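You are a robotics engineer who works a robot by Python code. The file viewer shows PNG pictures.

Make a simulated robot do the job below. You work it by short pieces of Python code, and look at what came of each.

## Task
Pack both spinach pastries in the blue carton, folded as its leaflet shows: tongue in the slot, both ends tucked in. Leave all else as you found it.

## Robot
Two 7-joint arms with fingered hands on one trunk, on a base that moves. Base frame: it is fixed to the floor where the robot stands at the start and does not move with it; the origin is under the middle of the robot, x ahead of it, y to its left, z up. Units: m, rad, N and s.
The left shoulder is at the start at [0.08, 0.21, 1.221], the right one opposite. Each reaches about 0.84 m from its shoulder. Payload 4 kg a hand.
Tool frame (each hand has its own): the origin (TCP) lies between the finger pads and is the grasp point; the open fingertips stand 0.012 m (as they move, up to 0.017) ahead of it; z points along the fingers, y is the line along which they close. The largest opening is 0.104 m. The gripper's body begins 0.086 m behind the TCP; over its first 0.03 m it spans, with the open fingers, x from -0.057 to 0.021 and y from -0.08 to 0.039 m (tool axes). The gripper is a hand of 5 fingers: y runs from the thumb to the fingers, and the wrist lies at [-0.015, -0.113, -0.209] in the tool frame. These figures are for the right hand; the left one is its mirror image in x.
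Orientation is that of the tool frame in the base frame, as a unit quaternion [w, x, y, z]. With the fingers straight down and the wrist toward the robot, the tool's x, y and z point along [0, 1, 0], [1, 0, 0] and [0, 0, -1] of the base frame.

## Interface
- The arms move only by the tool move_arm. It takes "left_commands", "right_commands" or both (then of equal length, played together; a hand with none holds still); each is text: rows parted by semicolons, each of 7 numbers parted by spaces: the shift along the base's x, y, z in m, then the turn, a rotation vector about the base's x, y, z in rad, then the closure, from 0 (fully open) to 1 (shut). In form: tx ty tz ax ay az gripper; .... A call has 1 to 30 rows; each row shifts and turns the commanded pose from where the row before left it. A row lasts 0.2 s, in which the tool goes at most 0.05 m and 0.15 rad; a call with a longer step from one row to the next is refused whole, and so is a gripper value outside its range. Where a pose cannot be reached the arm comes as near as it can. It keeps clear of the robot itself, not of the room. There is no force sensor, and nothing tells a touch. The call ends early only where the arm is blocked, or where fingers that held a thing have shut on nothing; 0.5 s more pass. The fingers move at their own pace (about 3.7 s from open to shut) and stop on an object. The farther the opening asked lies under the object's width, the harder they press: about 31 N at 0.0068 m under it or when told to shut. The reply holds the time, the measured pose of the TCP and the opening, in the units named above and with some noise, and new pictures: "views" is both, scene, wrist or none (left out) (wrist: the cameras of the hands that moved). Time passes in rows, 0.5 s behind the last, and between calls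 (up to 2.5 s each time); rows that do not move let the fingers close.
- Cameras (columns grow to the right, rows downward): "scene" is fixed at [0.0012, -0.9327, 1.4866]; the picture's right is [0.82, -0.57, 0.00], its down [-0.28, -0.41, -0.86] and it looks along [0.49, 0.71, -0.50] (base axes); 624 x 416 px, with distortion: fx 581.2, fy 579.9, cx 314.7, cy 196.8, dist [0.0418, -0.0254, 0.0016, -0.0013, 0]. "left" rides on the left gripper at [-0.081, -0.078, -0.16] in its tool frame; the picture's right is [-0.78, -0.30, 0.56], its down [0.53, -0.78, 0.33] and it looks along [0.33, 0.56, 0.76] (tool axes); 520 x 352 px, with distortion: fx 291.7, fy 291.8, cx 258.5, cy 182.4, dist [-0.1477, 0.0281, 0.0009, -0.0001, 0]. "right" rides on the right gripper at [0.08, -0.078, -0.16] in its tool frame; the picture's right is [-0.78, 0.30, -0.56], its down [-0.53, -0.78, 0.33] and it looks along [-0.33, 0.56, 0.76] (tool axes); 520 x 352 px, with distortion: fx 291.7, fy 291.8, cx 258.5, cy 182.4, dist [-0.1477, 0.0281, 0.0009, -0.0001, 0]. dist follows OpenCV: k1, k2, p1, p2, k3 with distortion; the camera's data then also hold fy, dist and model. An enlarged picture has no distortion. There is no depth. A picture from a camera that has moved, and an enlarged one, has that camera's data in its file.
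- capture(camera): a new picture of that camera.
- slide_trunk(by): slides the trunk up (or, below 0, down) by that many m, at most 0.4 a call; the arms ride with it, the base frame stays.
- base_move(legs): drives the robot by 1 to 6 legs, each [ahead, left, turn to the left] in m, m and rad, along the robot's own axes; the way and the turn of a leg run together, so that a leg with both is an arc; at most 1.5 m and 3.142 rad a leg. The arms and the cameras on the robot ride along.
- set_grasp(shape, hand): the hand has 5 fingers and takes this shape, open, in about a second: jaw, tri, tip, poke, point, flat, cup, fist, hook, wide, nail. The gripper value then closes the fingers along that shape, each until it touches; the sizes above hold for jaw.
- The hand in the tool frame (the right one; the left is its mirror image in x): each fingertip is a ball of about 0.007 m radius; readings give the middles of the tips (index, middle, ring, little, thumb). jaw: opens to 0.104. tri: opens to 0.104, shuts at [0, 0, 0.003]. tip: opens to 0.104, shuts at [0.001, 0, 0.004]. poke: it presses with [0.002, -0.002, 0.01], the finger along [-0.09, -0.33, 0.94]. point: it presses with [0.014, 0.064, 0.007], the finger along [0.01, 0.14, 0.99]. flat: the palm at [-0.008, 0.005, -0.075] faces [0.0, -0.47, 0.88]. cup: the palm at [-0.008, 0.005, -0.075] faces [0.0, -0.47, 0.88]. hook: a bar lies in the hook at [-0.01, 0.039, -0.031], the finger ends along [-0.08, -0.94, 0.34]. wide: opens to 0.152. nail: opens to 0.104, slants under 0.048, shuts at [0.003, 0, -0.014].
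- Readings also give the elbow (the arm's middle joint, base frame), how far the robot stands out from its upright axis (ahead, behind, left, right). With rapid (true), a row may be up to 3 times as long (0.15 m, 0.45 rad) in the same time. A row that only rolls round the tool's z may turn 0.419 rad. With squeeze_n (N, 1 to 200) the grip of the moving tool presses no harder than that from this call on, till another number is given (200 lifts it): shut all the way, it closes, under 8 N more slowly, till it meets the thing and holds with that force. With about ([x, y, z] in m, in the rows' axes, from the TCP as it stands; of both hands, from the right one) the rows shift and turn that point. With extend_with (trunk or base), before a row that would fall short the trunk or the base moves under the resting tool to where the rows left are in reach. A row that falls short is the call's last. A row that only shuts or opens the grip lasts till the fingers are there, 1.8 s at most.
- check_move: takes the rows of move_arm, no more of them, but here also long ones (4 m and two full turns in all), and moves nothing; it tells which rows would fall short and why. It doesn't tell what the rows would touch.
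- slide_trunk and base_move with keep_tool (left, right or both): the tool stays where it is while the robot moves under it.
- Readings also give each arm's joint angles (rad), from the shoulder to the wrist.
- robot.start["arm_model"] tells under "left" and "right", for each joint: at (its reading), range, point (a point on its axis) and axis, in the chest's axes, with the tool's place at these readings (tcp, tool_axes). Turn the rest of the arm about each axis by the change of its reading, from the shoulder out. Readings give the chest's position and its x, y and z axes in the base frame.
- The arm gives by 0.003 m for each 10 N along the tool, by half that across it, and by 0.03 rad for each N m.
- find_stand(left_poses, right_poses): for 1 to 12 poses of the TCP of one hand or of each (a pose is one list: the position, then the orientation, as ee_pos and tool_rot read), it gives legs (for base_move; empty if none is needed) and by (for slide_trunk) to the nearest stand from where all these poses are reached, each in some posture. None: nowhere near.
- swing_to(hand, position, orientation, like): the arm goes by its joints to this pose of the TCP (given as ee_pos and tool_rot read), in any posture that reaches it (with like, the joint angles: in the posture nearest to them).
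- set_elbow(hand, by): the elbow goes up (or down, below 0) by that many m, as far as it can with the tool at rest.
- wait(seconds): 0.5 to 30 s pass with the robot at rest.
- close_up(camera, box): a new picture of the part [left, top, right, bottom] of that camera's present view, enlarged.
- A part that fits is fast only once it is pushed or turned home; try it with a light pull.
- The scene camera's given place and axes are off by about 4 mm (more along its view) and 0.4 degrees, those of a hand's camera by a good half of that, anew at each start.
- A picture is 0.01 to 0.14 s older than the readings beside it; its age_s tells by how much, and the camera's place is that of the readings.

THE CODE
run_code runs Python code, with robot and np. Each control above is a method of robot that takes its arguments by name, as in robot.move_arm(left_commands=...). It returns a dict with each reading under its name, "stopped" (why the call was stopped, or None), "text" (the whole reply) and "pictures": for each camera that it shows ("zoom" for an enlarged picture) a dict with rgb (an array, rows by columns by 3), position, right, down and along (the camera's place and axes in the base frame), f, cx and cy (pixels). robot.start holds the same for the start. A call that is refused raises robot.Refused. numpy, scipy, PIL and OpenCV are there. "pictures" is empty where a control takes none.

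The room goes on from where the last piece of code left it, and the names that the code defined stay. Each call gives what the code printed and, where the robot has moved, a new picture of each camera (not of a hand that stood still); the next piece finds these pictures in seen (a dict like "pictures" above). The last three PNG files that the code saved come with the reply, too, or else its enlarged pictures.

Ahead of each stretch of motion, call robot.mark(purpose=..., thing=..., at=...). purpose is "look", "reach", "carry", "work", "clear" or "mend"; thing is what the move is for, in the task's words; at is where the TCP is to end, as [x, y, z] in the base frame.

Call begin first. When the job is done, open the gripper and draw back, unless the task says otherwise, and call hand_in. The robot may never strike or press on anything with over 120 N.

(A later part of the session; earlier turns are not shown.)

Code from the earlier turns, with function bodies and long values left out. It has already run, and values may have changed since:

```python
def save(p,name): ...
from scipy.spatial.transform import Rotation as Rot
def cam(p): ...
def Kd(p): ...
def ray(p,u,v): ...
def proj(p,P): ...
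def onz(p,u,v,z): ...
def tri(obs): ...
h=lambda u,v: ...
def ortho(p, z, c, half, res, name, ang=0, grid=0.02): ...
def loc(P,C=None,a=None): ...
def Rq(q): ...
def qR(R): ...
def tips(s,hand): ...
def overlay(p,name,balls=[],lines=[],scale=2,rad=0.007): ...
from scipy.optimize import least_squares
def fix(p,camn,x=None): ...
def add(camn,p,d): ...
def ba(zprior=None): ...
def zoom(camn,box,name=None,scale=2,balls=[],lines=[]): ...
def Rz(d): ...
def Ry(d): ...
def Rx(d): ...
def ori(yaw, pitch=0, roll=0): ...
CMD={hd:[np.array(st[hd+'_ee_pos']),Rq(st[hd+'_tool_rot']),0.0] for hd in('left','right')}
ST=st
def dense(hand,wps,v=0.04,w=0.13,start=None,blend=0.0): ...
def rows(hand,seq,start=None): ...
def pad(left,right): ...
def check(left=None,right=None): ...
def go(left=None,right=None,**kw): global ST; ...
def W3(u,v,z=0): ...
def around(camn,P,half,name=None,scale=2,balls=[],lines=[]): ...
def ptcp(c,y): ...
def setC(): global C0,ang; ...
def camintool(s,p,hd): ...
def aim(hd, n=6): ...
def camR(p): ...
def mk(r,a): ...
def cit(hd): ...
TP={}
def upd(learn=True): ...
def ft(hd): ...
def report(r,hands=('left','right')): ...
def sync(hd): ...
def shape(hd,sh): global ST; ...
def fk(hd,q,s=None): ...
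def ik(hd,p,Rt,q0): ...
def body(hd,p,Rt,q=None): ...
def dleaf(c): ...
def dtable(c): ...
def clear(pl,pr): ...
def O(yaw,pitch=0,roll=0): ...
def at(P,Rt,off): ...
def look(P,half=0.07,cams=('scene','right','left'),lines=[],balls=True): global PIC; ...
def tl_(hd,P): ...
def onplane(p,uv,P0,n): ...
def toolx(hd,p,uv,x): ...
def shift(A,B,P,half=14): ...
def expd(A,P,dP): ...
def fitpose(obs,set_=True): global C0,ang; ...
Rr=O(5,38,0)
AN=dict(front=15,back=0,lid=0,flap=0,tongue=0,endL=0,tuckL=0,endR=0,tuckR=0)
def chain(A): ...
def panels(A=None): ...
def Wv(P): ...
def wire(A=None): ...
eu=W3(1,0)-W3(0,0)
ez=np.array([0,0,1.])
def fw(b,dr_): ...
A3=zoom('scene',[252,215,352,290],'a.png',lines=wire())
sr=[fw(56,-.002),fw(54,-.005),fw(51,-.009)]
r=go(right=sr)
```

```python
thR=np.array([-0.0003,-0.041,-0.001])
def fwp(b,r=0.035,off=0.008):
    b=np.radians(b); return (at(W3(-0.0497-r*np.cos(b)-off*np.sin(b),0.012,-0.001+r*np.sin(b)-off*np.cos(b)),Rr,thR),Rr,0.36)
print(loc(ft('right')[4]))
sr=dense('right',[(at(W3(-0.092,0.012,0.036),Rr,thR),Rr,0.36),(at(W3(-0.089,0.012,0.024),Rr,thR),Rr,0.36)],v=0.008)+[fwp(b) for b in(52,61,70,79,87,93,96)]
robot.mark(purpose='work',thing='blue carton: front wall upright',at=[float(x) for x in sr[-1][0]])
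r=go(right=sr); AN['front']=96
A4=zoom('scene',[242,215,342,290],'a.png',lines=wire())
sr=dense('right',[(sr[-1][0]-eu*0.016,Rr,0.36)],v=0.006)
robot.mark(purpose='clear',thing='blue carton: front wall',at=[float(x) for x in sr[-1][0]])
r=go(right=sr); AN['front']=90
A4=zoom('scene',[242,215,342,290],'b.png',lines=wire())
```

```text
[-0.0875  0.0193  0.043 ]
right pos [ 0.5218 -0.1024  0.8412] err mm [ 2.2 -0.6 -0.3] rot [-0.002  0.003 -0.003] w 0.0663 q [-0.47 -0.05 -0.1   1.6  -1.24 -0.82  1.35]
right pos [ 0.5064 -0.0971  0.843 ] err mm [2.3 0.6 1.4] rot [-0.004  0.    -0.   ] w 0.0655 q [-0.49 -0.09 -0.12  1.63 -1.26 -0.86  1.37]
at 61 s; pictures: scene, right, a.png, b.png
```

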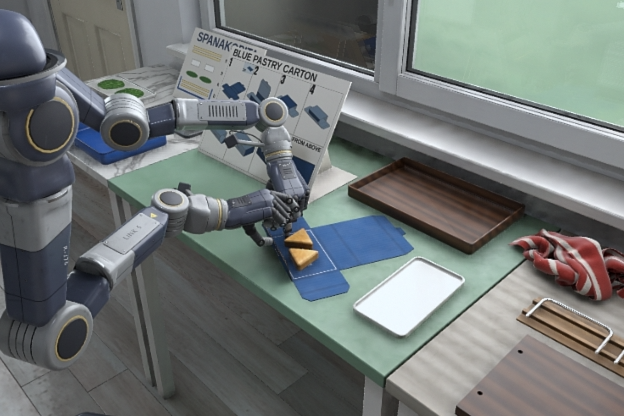

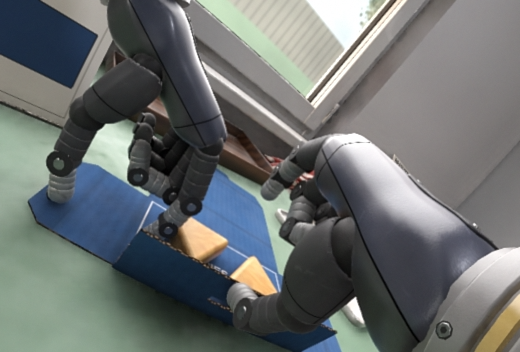

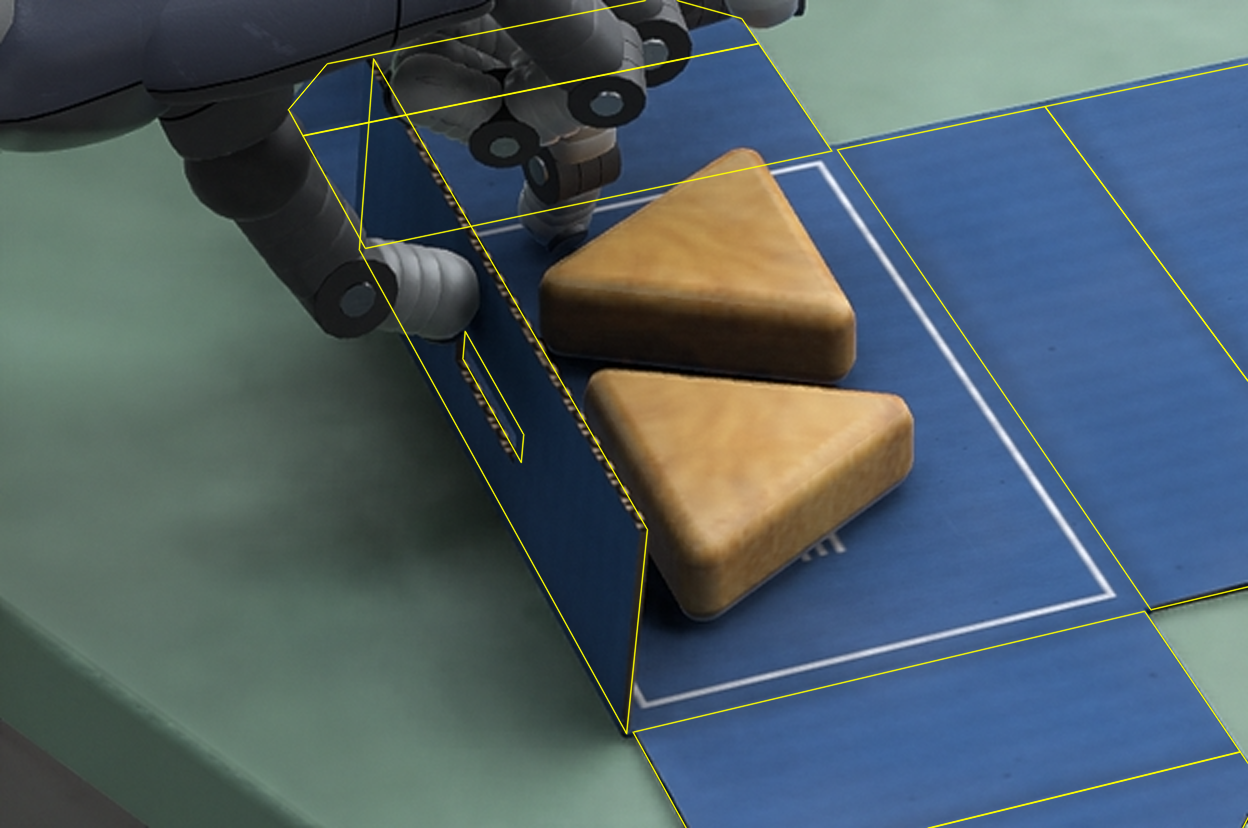

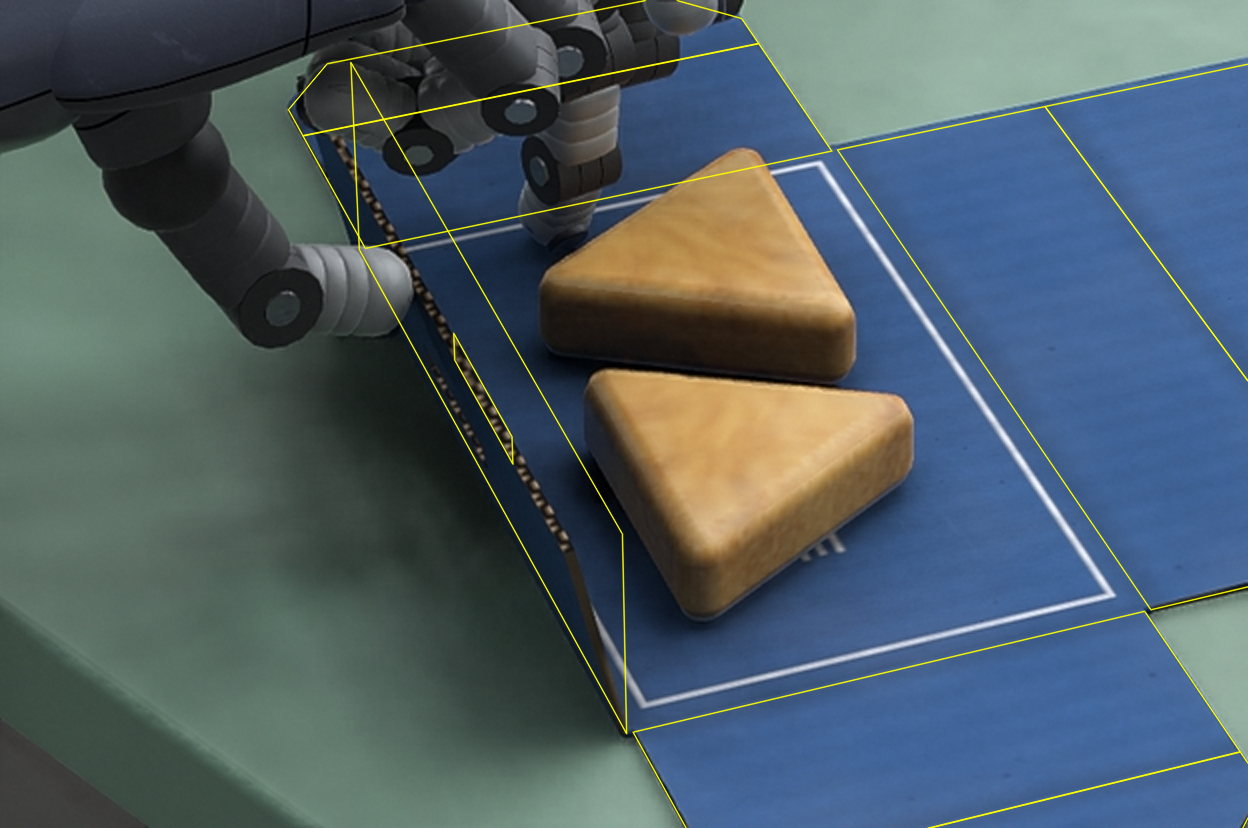

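```python
p2=around('scene',ft('right')[4],0.02,'a.png');p3=around('left',ft('right')[4],0.025,'b.png');p4=around('right',ft('right')[4],0.025,'c.png')
def fitang(key,obs,keys=None):
    keys=keys or [key]
    def res(x):
        Pn=panels(dict(zip(keys,x))); r=[]
        for p,uv,k,i in obs:
            P=Wv(Pn[k][i]); r+=list((proj(p,P)[0]-h(*uv))*((P-p['position'])@p['along'])/p['f']*1000)
        return np.array(r)
    s=least_squares(res,[AN[k] for k in keys]); AN.update({k:round(float(v),1) for k,v in zip(keys,s.x)}); print({k:AN[k] for k in keys},s.fun.round(1))
fitang('front',[(A4,(568,548),'front',2)])
```

```text
{'front': 77.3} [0.2 0.5]
at 61 s; pictures: a.png, b.png, c.png
```

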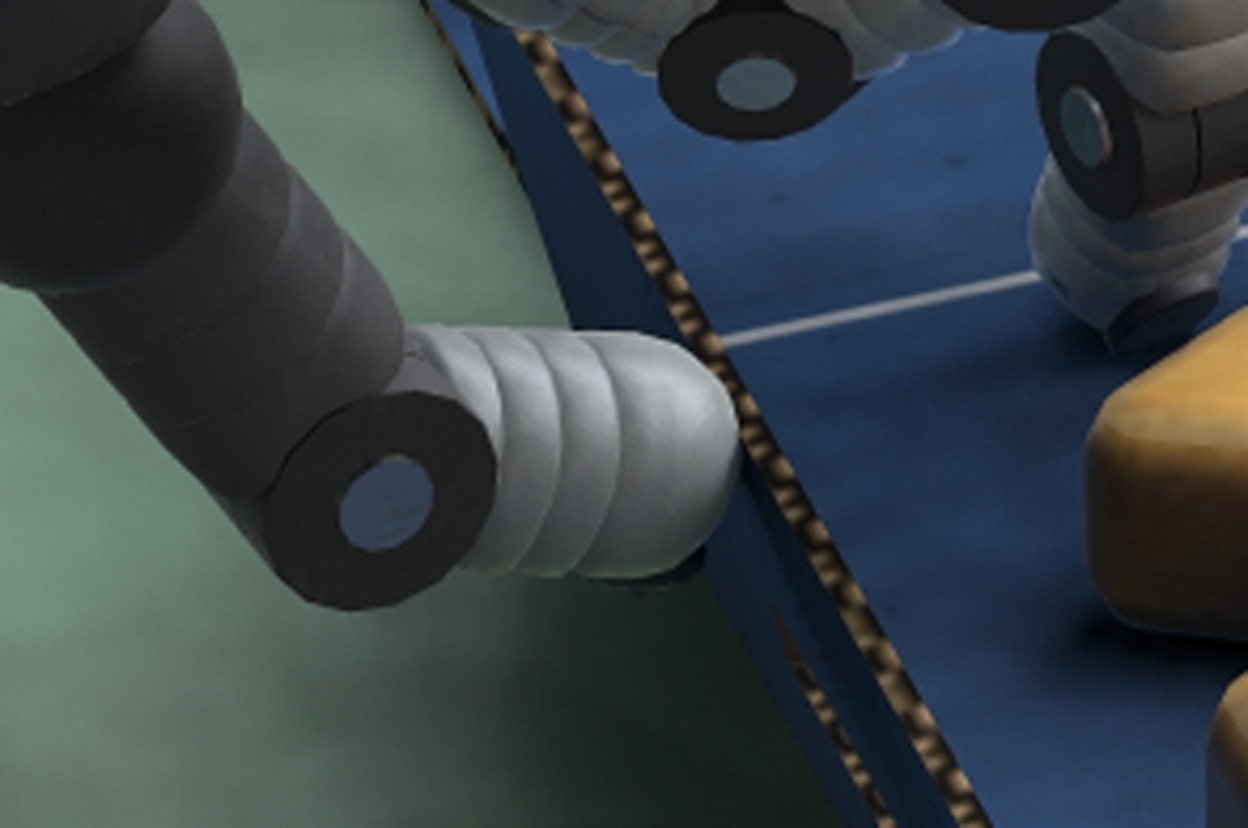

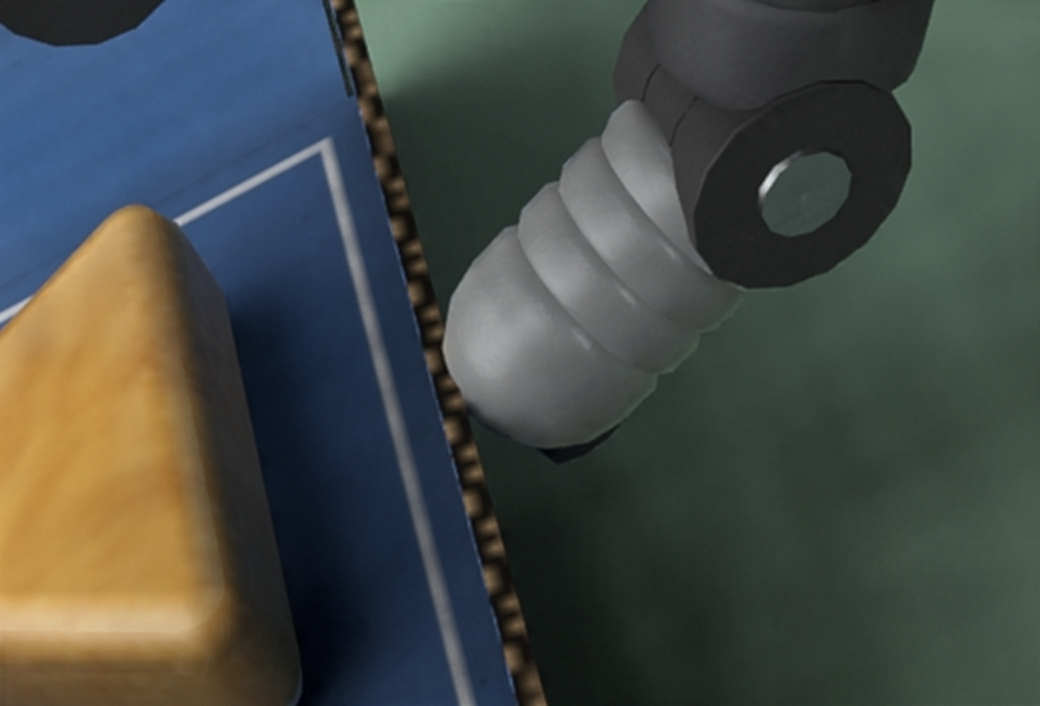

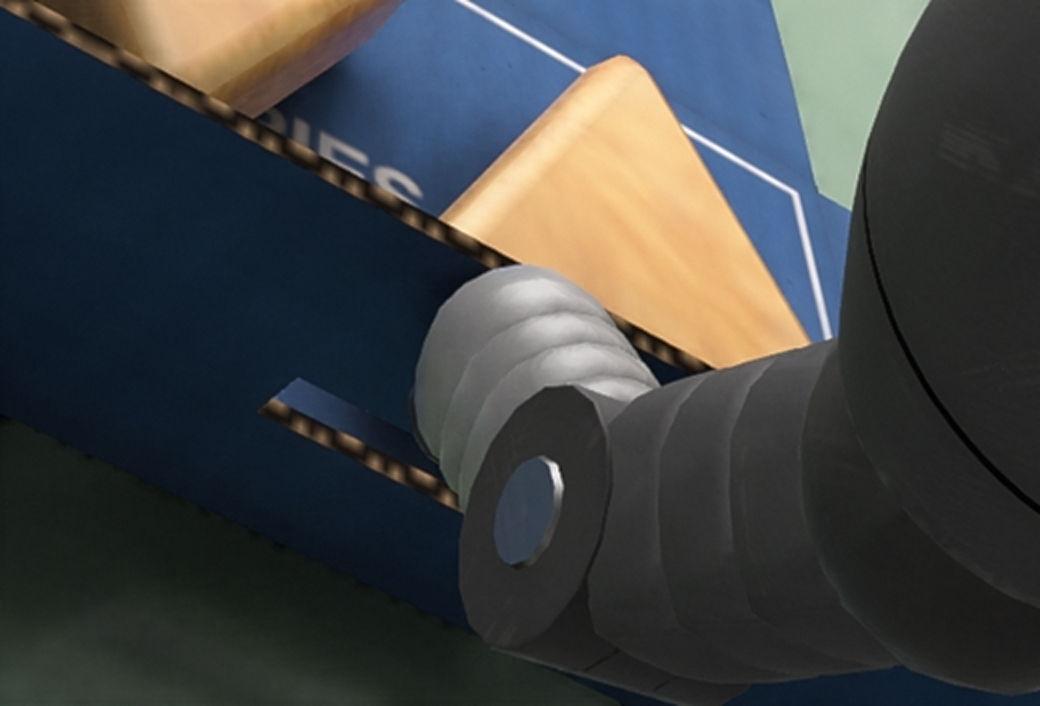

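```python
sr=dense('right',[(CMD['right'][0]-eu*0.022-ez*0.005,Rr,0.36)],v=0.007)
robot.mark(purpose='clear',thing='blue carton: front wall',at=[float(x) for x in sr[-1][0]])
r=go(right=sr)
A4=zoom('scene',[242,215,342,290],'b.png',lines=wire())
```

```text
right pos [ 0.4831 -0.0914  0.8387] err mm [0.3 0.7 2.1] rot [-0.004  0.    -0.001] w 0.0661 q [-0.51 -0.14 -0.16  1.66 -1.3  -0.91  1.43]
at 62 s; pictures: scene, right, b.png
```

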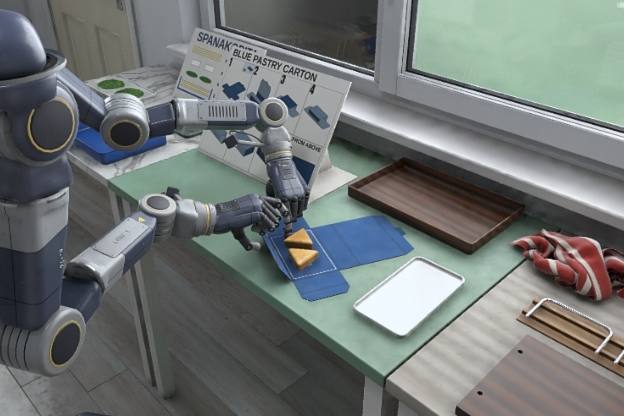

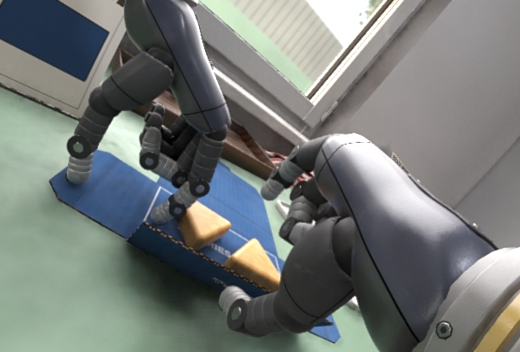

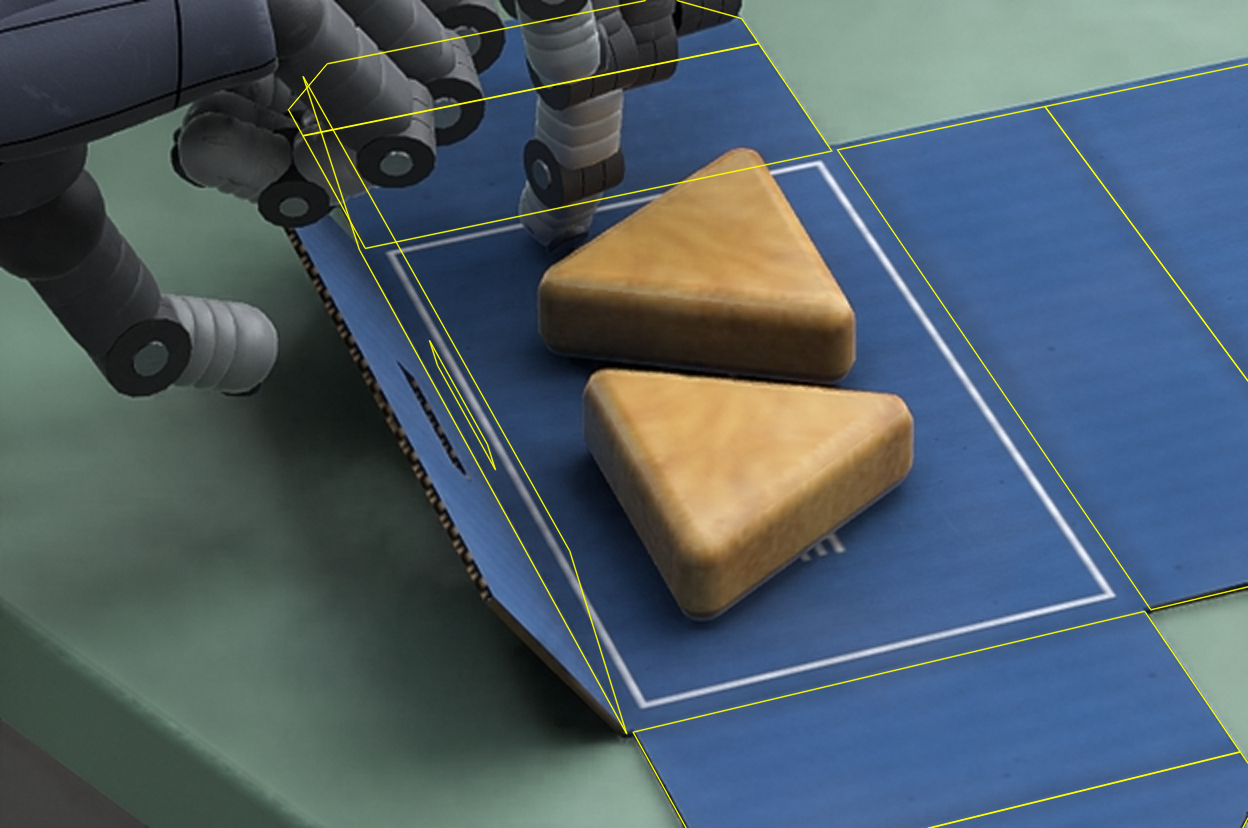

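```python
fitang('front',[(A4,(487,598),'front',2)])
sr=[fwp(b) for b in(52,64,77,90,102,113,121,126)]
robot.mark(purpose='work',thing='blue carton: crease the front wall',at=[float(x) for x in sr[-1][0]])
r=go(right=sr); AN['front']=126
A4=zoom('scene',[242,215,342,290],'a.png',lines=wire())
robot.wait(seconds=5)
sr=[fwp(b) for b in(116,102,88,74,62,52)]
robot.mark(purpose='clear',thing='blue carton: front wall',at=[float(x) for x in sr[-1][0]])
r=go(right=sr); AN['front']=55
A5=zoom('scene',[242,215,342,290],'b.png',lines=wire())
```

```text
{'front': 55.9} [0.2 0.2]
right pos [ 0.538  -0.1043  0.8402] err mm [0.6 1.8 1.3] rot [-0.003  0.002 -0.001] w 0.0659 q [-0.44 -0.   -0.08  1.56 -1.22 -0.79  1.33]
right pos [ 0.4983 -0.0967  0.8277] err mm [ 1.6 -0.5 -0.9] rot [-0.001 -0.    -0.002] w 0.0663 q [-0.49 -0.1  -0.14  1.6  -1.31 -0.86  1.44]
at 71 s; pictures: scene, right, a.png, b.png
```

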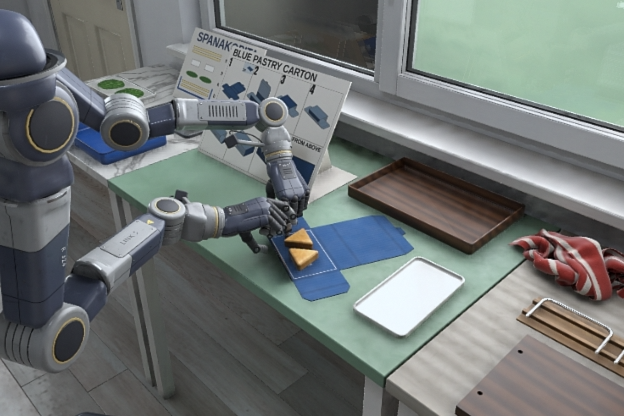

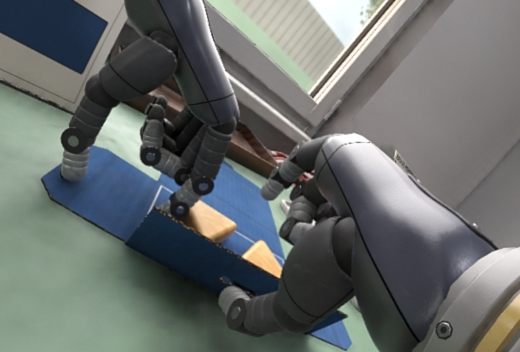

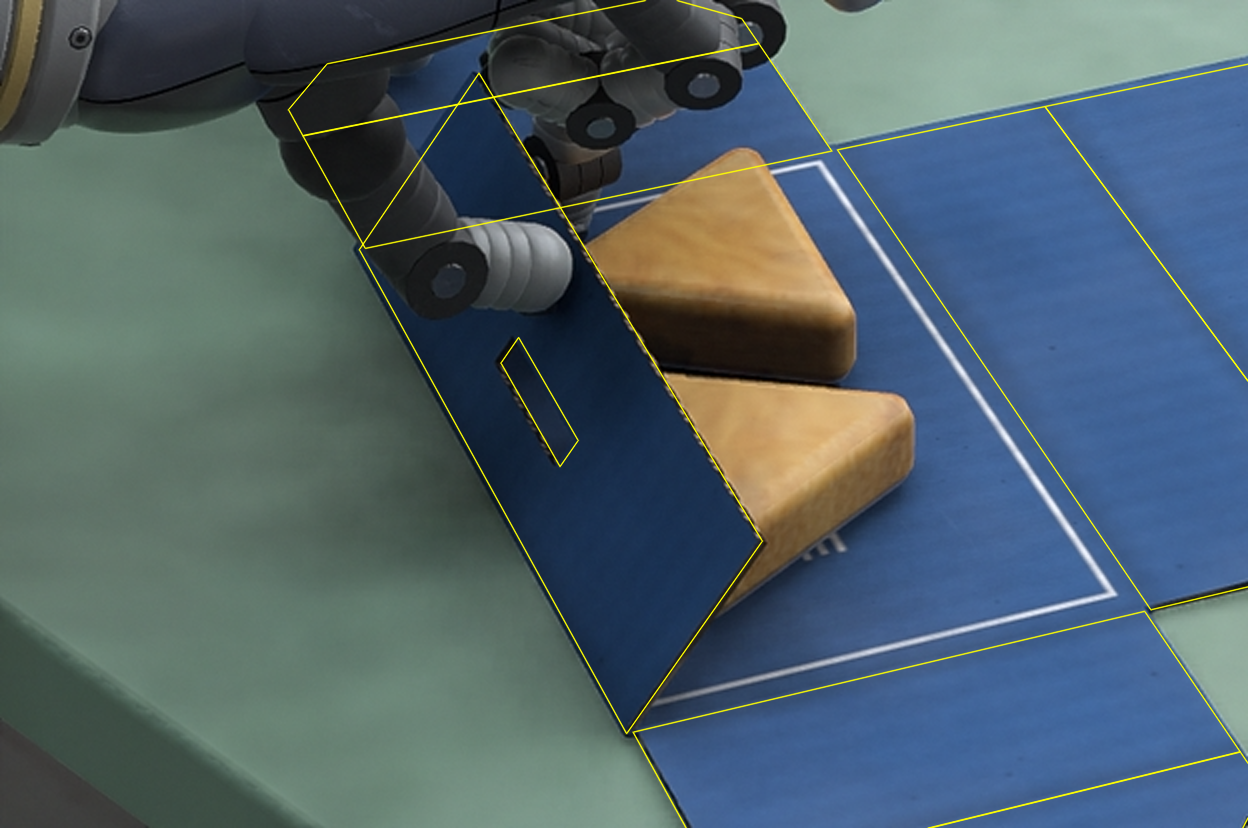

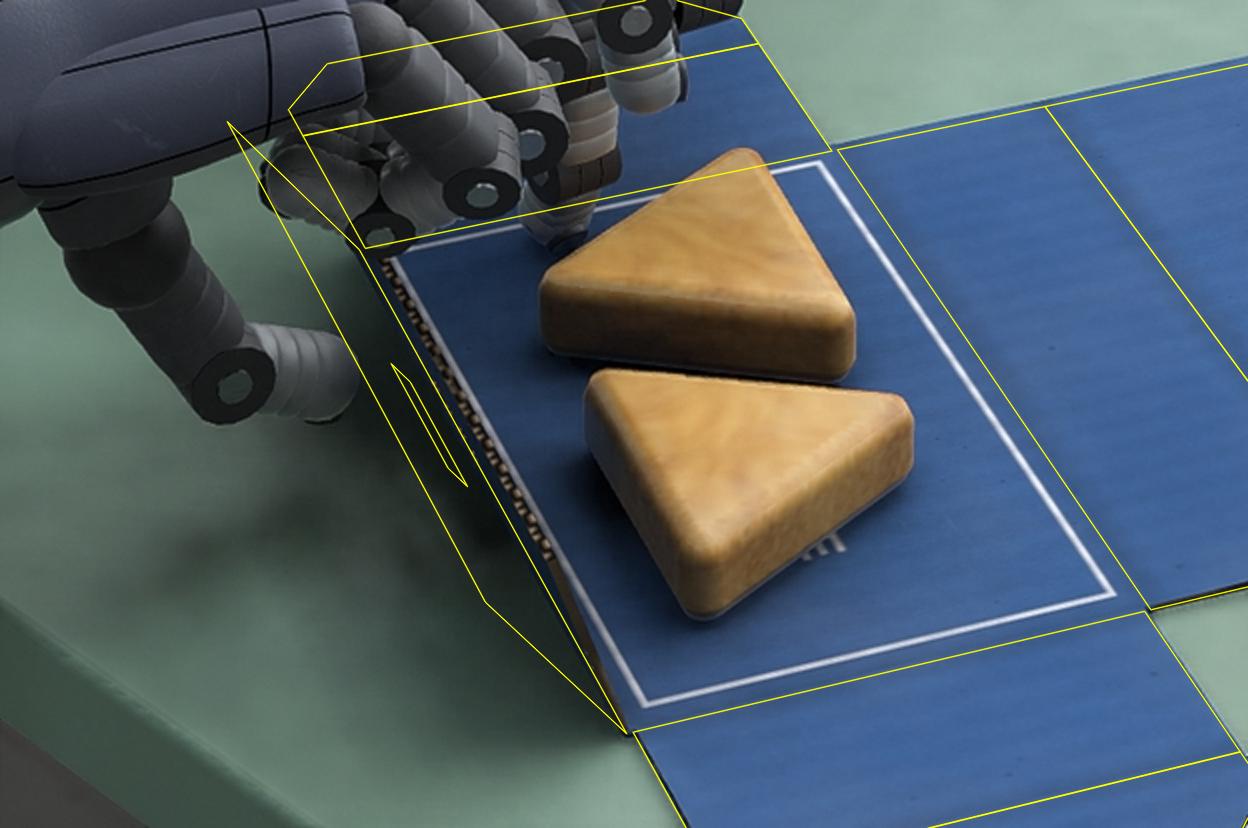

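```python
fitpose([(A5,(822,163),[0.0444,0.0747,0]),(A5,(1114,595),[0.0444,-0.0747,0]),(A5,(647,705),[-0.0444,-0.0747,0])])
fitang('front',[(A5,(552,558),'front',2)])
def clearseq(sl,sr,dz=0,step=2):
    global ST
    keep=ST; ST={**ST,'chest position':list(np.array(ST['chest position'])+[0,0,dz])}
    sl=sl or [CMD['left']]; sr=sr or [CMD['right']]
    (l,r_),n=pad(sl,sr); q={hd:np.array(ST[hd+'_joint angles']) for hd in('left','right')}
    for i in sorted(set(list(range(0,n,step))+[n-1])):
        B={};t='%2d'%i
        for hd,ps in(('left',l[i]),('right',r_[i])):
            q[hd],e=ik(hd,ps[0],ps[1],q[hd]); B[hd]=body(hd,ps[0],ps[1],q[hd])
            t+=' | %s e%.3f leaf %.3f tab %.3f'%(q[hd].round(1),e,min(dleaf(c)-r for c,r in B[hd]),min(dtable(c)-r for c,r in B[hd]))
        d=min((np.linalg.norm(a-b)-r-s,i,j) for i,(a,r) in enumerate(B['left']) for j,(b,s) in enumerate(B['right']))
        print(t+' | btw %.3f %d %d'%d)
    ST=keep
nailI=np.array([0.001,0.0215,-0.0062])
Rr=O(0,-4,0)
pr=at(W3(0.243,-0.002,0.012),Rr,nailI)
p0=CMD['right'][0]; eu=W3(1,0)-W3(0,0); ev=W3(0,1)-W3(0,0)
wp=[(p0-eu*0.01+ez*0.012,None,None),(p0-eu*0.008+ez*0.05-ev*0.02,O(3,33,0),None),(W3(0.07,-0.035,0.08),O(3,14,0),0.5),(pr+ez*0.025-eu*0.01,Rr,0.56),(pr,Rr,0.56)]
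sr=dense('right',wp,v=0.028,blend=0.7)
clearseq(None,sr,dz=-0.1)
print('fold end'); clearseq(None,[(at(W3(0.173,v,0.012),Rr,nailI),Rr,0.56) for v in(0.025,-0.028)],dz=-0.1,step=1)
```

```text
moved (u,v) mm [ 0.3 -0. ] turn 0.02 res [-0.  0. -0. -0.  0. -0.]
[ 0.5372 -0.1192  0.7825] -13.757426842649892
{'front': 72.7} [0.1 0.1]
 0 | [-0.2  1.  -0.2  0.8  0.8 -1.7 -1.2] e0.000 leaf 0.076 tab 0.068 | [-0.5 -0.  -0.1  2.  -1.  -1.1  0.9] e0.000 leaf 0.259 tab 0.096 | btw 0.054 13 0
 2 | [-0.2  1.  -0.2  0.8  0.8 -1.7 -1.2] e0.000 leaf 0.076 tab 0.068 | [-0.4  0.1 -0.1  2.1 -0.7 -1.2  0.6] e0.000 leaf 0.268 tab 0.132 | btw 0.078 14 0
 4 | [-0.2  1.  -0.2  0.8  0.8 -1.7 -1.2] e0.000 leaf 0.076 tab 0.068 | [-0.3  0.3  0.   1.9 -0.4 -1.2  0.4] e0.000 leaf 0.244 tab 0.135 | btw 0.059 0 0
 6 | [-0.2  1.  -0.2  0.8  0.8 -1.7 -1.2] e0.000 leaf 0.076 tab 0.068 | [-0.2  0.5  0.1  1.7 -0.3 -1.3  0.3] e0.000 leaf 0.230 tab 0.132 | btw 0.067 0 0
 8 | [-0.2  1.  -0.2  0.8  0.8 -1.7 -1.2] e0.000 leaf 0.076 tab 0.068 | [-0.2  0.7  0.1  1.4 -0.3 -1.3  0.3] e0.000 leaf 0.189 tab 0.114 | btw 0.056 4 0
10 | [-0.2  1.  -0.2  0.8  0.8 -1.7 -1.2] e0.000 leaf 0.076 tab 0.068 | [-0.1  0.9  0.1  1.  -0.3 -1.3  0.3] e0.000 leaf 0.142 tab 0.113 | btw 0.058 4 0
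12 | [-0.2  1.  -0.2  0.8  0.8 -1.7 -1.2] e0.000 leaf 0.076 tab 0.068 | [-0.1  1.1  0.1  0.5 -0.3 -1.1  0.3] e0.000 leaf 0.108 tab 0.096 | btw 0.089 4 0
13 | [-0.2  1.  -0.2  0.8  0.8 -1.7 -1.2] e0.000 leaf 0.076 tab 0.068 | [-0.1  1.2  0.1  0.3 -0.3 -1.   0.4] e0.000 leaf 0.101 tab 0.075 | btw 0.094 4 0
fold end
 0 | [-0.2  1.  -0.2  0.8  0.8 -1.7 -1.2] e0.000 leaf 0.076 tab 0.068 | [-0.2  0.9  0.2  0.9 -0.3 -1.2  0.4] e0.000 leaf 0.094 tab 0.075 | btw 0.023 4 0
 1 | [-0.2  1.  -0.2  0.8  0.8 -1.7 -1.2] e0.000 leaf 0.076 tab 0.068 | [-0.2  0.9  0.2  1.  -0.3 -1.3  0.2] e0.000 leaf 0.138 tab 0.075 | btw 0.062 7 0
at 71 s; pictures: none, as the robot has not moved
```

```python
sr=dense('right',wp[:3],v=0.025,blend=0.7)
robot.mark(purpose='reach',thing='blue carton: tongue',at=[float(x) for x in pr])
r=go(right=sr)
r=robot.base_move(legs=[[0.07,0,0]],keep_tool='left'); ST={**ST,**r}; print(r['text'])
def resync(hd):
    upd(False); CMD[hd][1]=Rot.concatenate([TP[hd][1],Rq(ST[hd+'_tool_rot'])]).mean(); sync(hd)
sync('left'); resync('right'); report(ST)
A5=zoom('scene',[262,195,422,305],'b.png',lines=wire(),balls=list(ft('right'))+list(ft('left')))
```

```text
right pos [ 0.5971 -0.1693  0.8604] err mm [ 0.2  0.6 -2.1] rot [0.002 0.002 0.001] w 0.0538 q [-0.28  0.33  0.16  1.54 -0.33 -1.02  0.34]
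clock: 75.5
left_ee_pos: [0.5414, -0.0167, 0.7931]
left_tool_rot: [-0.009, 0.997, -0.034, -0.068]
left_grip_width: 0.0522
left_shape: tip
left_fingertips: [[-0.0007, 0.0322, 0.004], [0.0097, -0.0047, -0.046], [0.0247, -0.0079, -0.0553], [0.0369, -0.0078, -0.061], [-0.0001, -0.0335, 0.0031]]
left_joint angles: [-0.145, 0.632, -0.229, 0.998, 0.777, -1.559, -1.248]
left_elbow: [0.3123, 0.1919, 0.9695]
right_ee_pos: [0.6673, -0.1687, 0.8607]
right_tool_rot: [0.093, 0.764, 0.634, 0.078]
right_grip_width: 0.0522
right_shape: nail
right_fingertips: [[0.0002, 0.0332, -0.0103], [-0.0089, -0.0037, -0.0469], [-0.0253, -0.0076, -0.0551], [-0.0359, -0.0086, -0.0606], [0.0, -0.0342, -0.012]]
right_joint angles: [-0.284, 0.332, 0.164, 1.539, -0.33, -1.014, 0.342]
right_elbow: [0.2245, -0.1844, 0.9316]
trunk travel left (down, up): [-0.596, 0.244]
robot x, y, heading: [0.068, -0.0007, 0.009]
stands out: [0.654, 0.27, 0.283, 0.29]
chest position: [0.0727, 0.0001, 1.2216]
chest axes: [[1.0, 0.0019, -0.0016], [-0.0019, 1.0, 0.0002], [0.0016, -0.0002, 1.0]]
sync left [ 1.4 -0.3  4.7] [-0.006 -0.004  0.013]
sync right [70.6  1.6 -1. ] [-0.005 -0.003  0.005]
left pos [ 0.5409 -0.0172  0.7948] err mm [-2.1 -0.7  1.1] rot [-0.013 -0.001  0.004] w 0.0522 q [-0.14  0.63 -0.23  1.    0.78 -1.56 -1.25]
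right pos [ 0.6685 -0.1697  0.8613] err mm [ 1.  -1.5 -0.2] rot [-0.001  0.     0.   ] w 0.0522 q [-0.28  0.33  0.16  1.54 -0.33 -1.01  0.34]
at 76 s; pictures: scene, right, b.png
```

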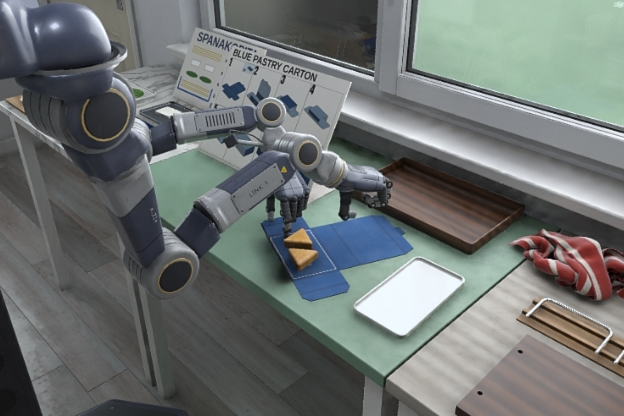

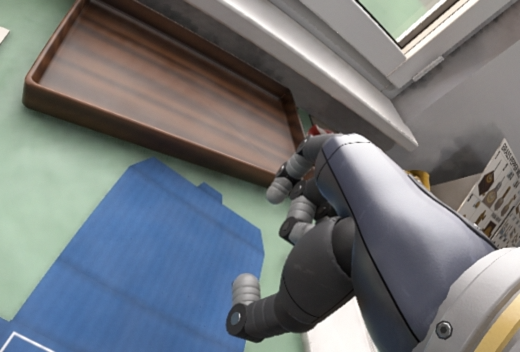

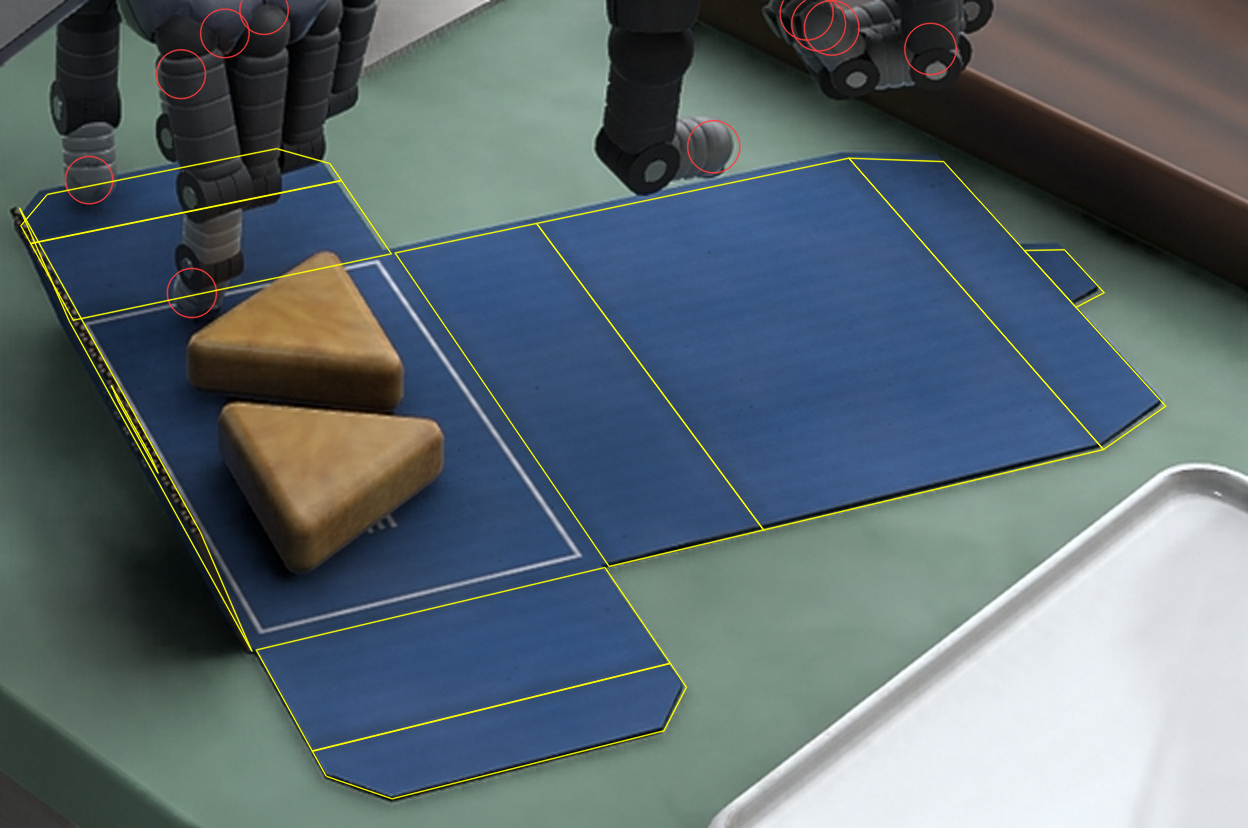

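```python
Ts=zoom('scene',[335,170,495,275],'a.png'); Tr=zoom('right',[10,40,300,235],'b.png')
```

```text
at 76 s; pictures: a.png, b.png
```

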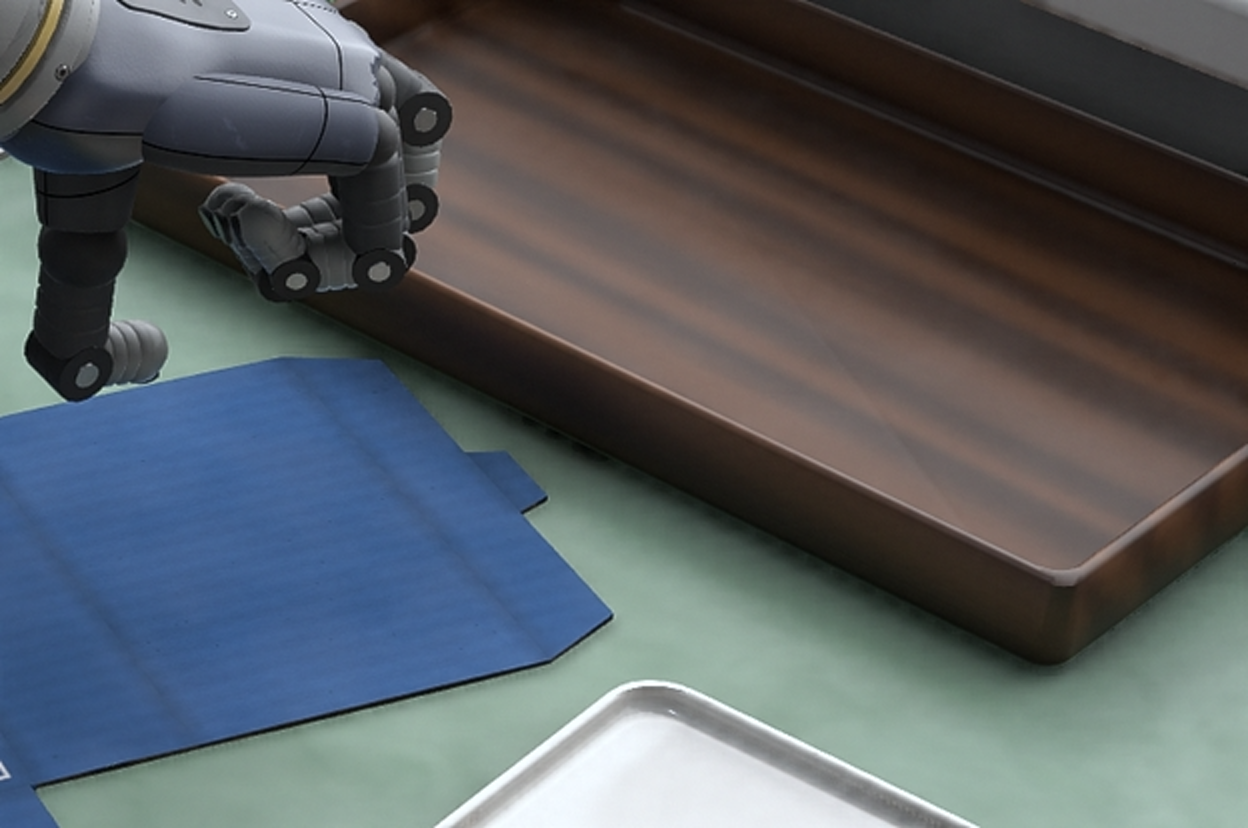

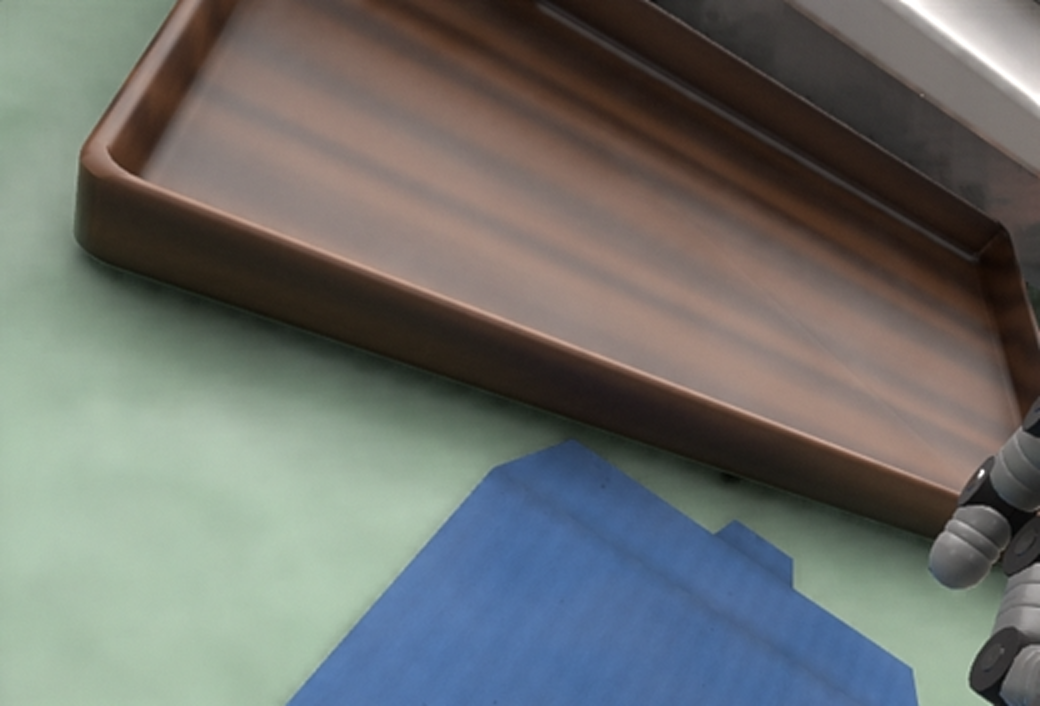

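```python
TRAY=np.array([onz(Ts,*h(*uv),0.7805) for uv in[(400,352),(1030,660)]]); print(loc(TRAY), loc(np.array([onz(Tr,*h(*uv),0.7805) for uv in[(560,415),(900,527),(736,520),(793,558)]])))
Rl=CMD['left'][1]=Rot.concatenate([TP['left'][1],Rq(ST['left_tool_rot'])]).mean(); sync('left')
pl=CMD['left'][0]-ez*0.003
s1=dense('left',[(pl,Rl,0.5)],v=0.0015); sl=s1+dense('left',[(pl-eu*0.022,Rl,0.5)],v=0.005,start=s1[-1])
robot.mark(purpose='work',thing='blue carton: draw it clear of the wooden tray',at=[float(x) for x in sl[-1][0]])
r=go(left=sl); print(r['left_fingertips'])
A5=zoom('scene',[252,195,412,305],'b.png',lines=wire(),balls=list(ft('right'))+list(ft('left')))
```

```text
[[ 0.2305  0.0746 -0.002 ]
 [ 0.3164 -0.121  -0.002 ]] [[ 0.2301  0.077  -0.002 ]
 [ 0.2848 -0.0462 -0.002 ]
 [ 0.2362  0.013  -0.002 ]
 [ 0.2369 -0.0106 -0.002 ]]
sync left [ 0.1 -0.5 -0. ] [ 0.007 -0.002  0.008]
left pos [ 0.5213 -0.0127  0.7942] err mm [-0.4 -0.9  3.5] rot [-0.007 -0.004  0.001] w 0.0535 q [-0.13  0.55 -0.23  1.12  0.77 -1.58 -1.23]
[[-0.0017, 0.0331, 0.0044], [0.0097, -0.0047, -0.046], [0.0247, -0.0079, -0.0553], [0.0369, -0.0078, -0.061], [-0.0001, -0.0335, 0.0031]]
at 77 s; pictures: scene, left, b.png
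```

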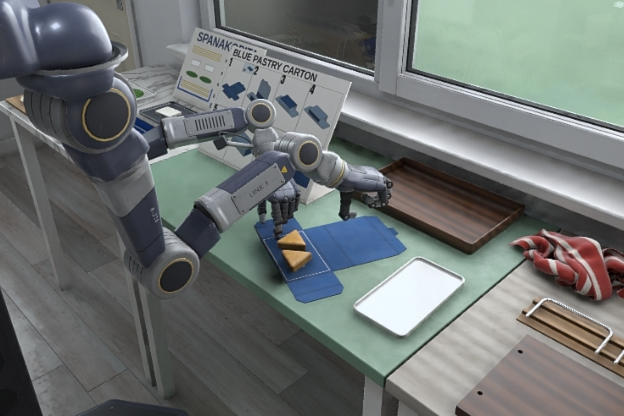

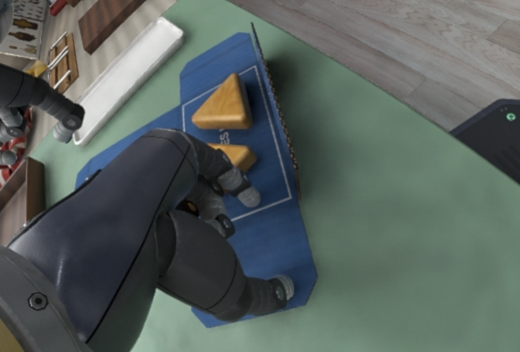

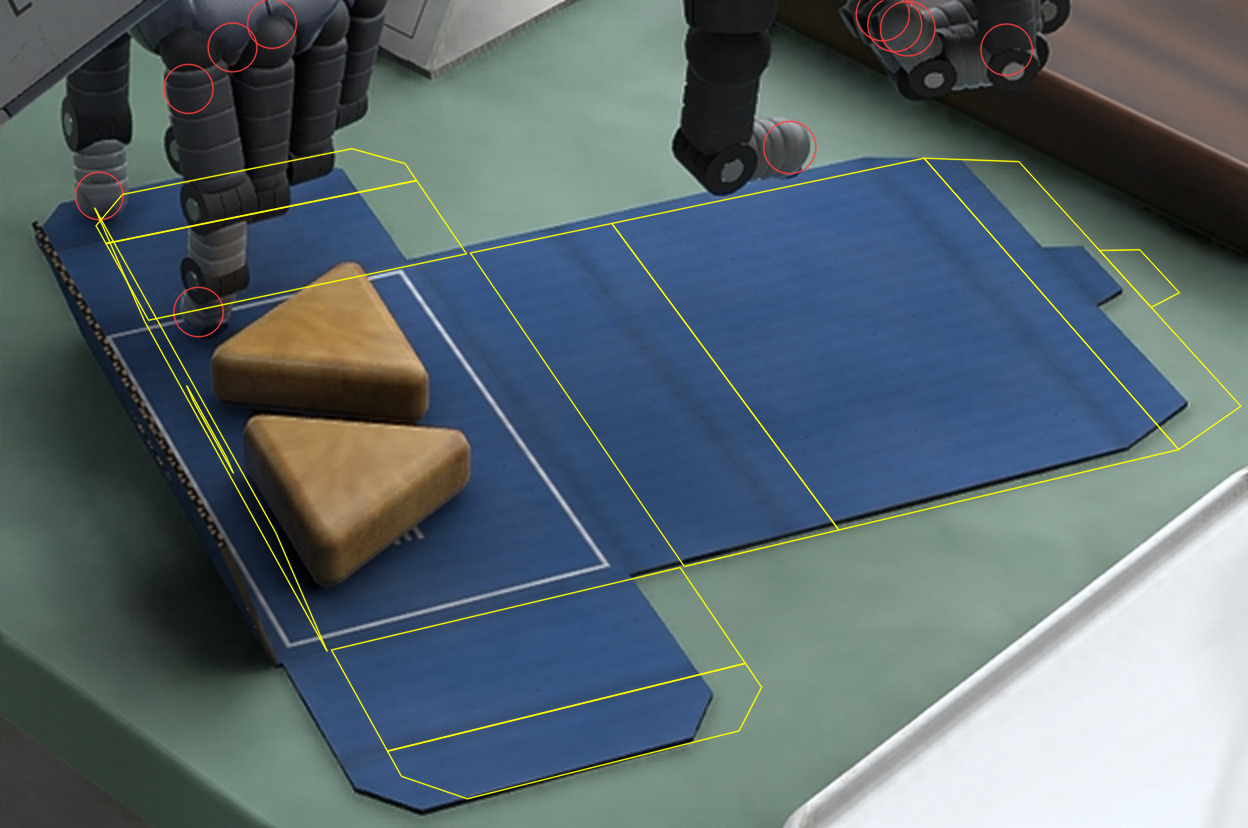

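```python
fitpose([(A5,(402,272),[0.0444,0.0747,0]),(A5,(607,566),[0.0444,-0.0747,0]),(A5,(291,644),[-0.0444,-0.0747,0]),(A5,(1187,402),[0.2223,-0.068,0])])
eu=W3(1,0)-W3(0,0); ev=W3(0,1)-W3(0,0)
sl=dense('left',[(CMD['left'][0]-eu*0.012-ev*0.002,Rl,0.5)],v=0.004); sl+=[(sl[-1][0]-ez*0.001,Rl,0.5)]
Rr=O(-6,-5,0); pr=at(W3(0.230,-0.003,0.014),Rr,nailI)
sr=dense('right',[(pr+ez*0.03-eu*0.008,Rr,0.56),(pr,Rr,0.56)],v=0.016,w=0.1,blend=0.6)
clearseq(sl,sr,step=3); check(left=sl,right=sr)
robot.mark(purpose='reach',thing='blue carton: tongue',at=[float(x) for x in pr])
r=go(left=sl,right=sr); print(r['left_fingertips'],r['right_fingertips'])
A5=zoom('scene',[252,195,412,305],'a.png',lines=wire())
p2=around('scene',ft('right')[0],0.035,'b.png');p3=around('right',ft('right')[0]-ez*0.01,0.035,'c.png')
```

```text
moved (u,v) mm [-15.4   0.3] turn 1.35 res [-0.  -0.2  0.3 -0.3 -0.1  0.3 -0.2  0.2]
[ 0.5224 -0.1153  0.7825] -12.403245081620717
 0 | [-0.1  0.5 -0.2  1.1  0.8 -1.6 -1.2] e0.000 leaf 0.095 tab 0.070 | [-0.3  0.4  0.2  1.4 -0.3 -1.1  0.4] e0.000 leaf 0.162 tab 0.131 | btw 0.057 4 0
 3 | [-0.1  0.5 -0.2  1.2  0.8 -1.6 -1.2] e0.000 leaf 0.103 tab 0.070 | [-0.2  0.7  0.2  1.  -0.4 -1.2  0.4] e0.000 leaf 0.105 tab 0.106 | btw 0.096 2 0
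 5 | [-0.1  0.5 -0.2  1.2  0.8 -1.6 -1.2] e0.000 leaf 0.102 tab 0.069 | [-0.2  0.7  0.2  0.9 -0.4 -1.1  0.4] e0.000 leaf 0.092 tab 0.077 | btw 0.101 4 0
6 rows: every row is in reach
left fingertips at the last pose, as now bent (base frame): [[0.506, -0.043, 0.785], [0.525, -0.008, 0.835], [0.542, -0.006, 0.841], [0.555, -0.006, 0.845], [0.511, 0.024, 0.787]]
right fingertips at the last pose, as now bent (base frame): [[0.757, -0.172, 0.8], [0.722, -0.17, 0.839], [0.715, -0.184, 0.847], [0.711, -0.195, 0.853], [0.694, -0.151, 0.807]]
left pos [ 0.5108 -0.0109  0.7937] err mm [1.2 0.2 3.9] rot [-0.008 -0.005  0.005] w 0.0519 q [-0.12  0.51 -0.23  1.17  0.76 -1.59 -1.21]
right pos [ 0.7272 -0.1625  0.7923] err mm [ 2.  -0.8  0.1] rot [-0.004  0.002 -0.   ] w 0.0444 q [-0.22  0.73  0.2   0.88 -0.37 -1.08  0.45]
[[-0.0001, 0.0333, 0.0042], [0.0097, -0.0047, -0.046], [0.0247, -0.0079, -0.0553], [0.0369, -0.0078, -0.061], [-0.0006, -0.0333, 0.0018]] [[0.0015, 0.0301, -0.0141], [-0.0089, -0.0037, -0.0469], [-0.0253, -0.0076, -0.0551], [-0.0364, -0.0079, -0.0614], [0.0009, -0.0311, -0.0143]]
at 80 s; pictures: scene, right, left, a.png, b.png, c.png
```

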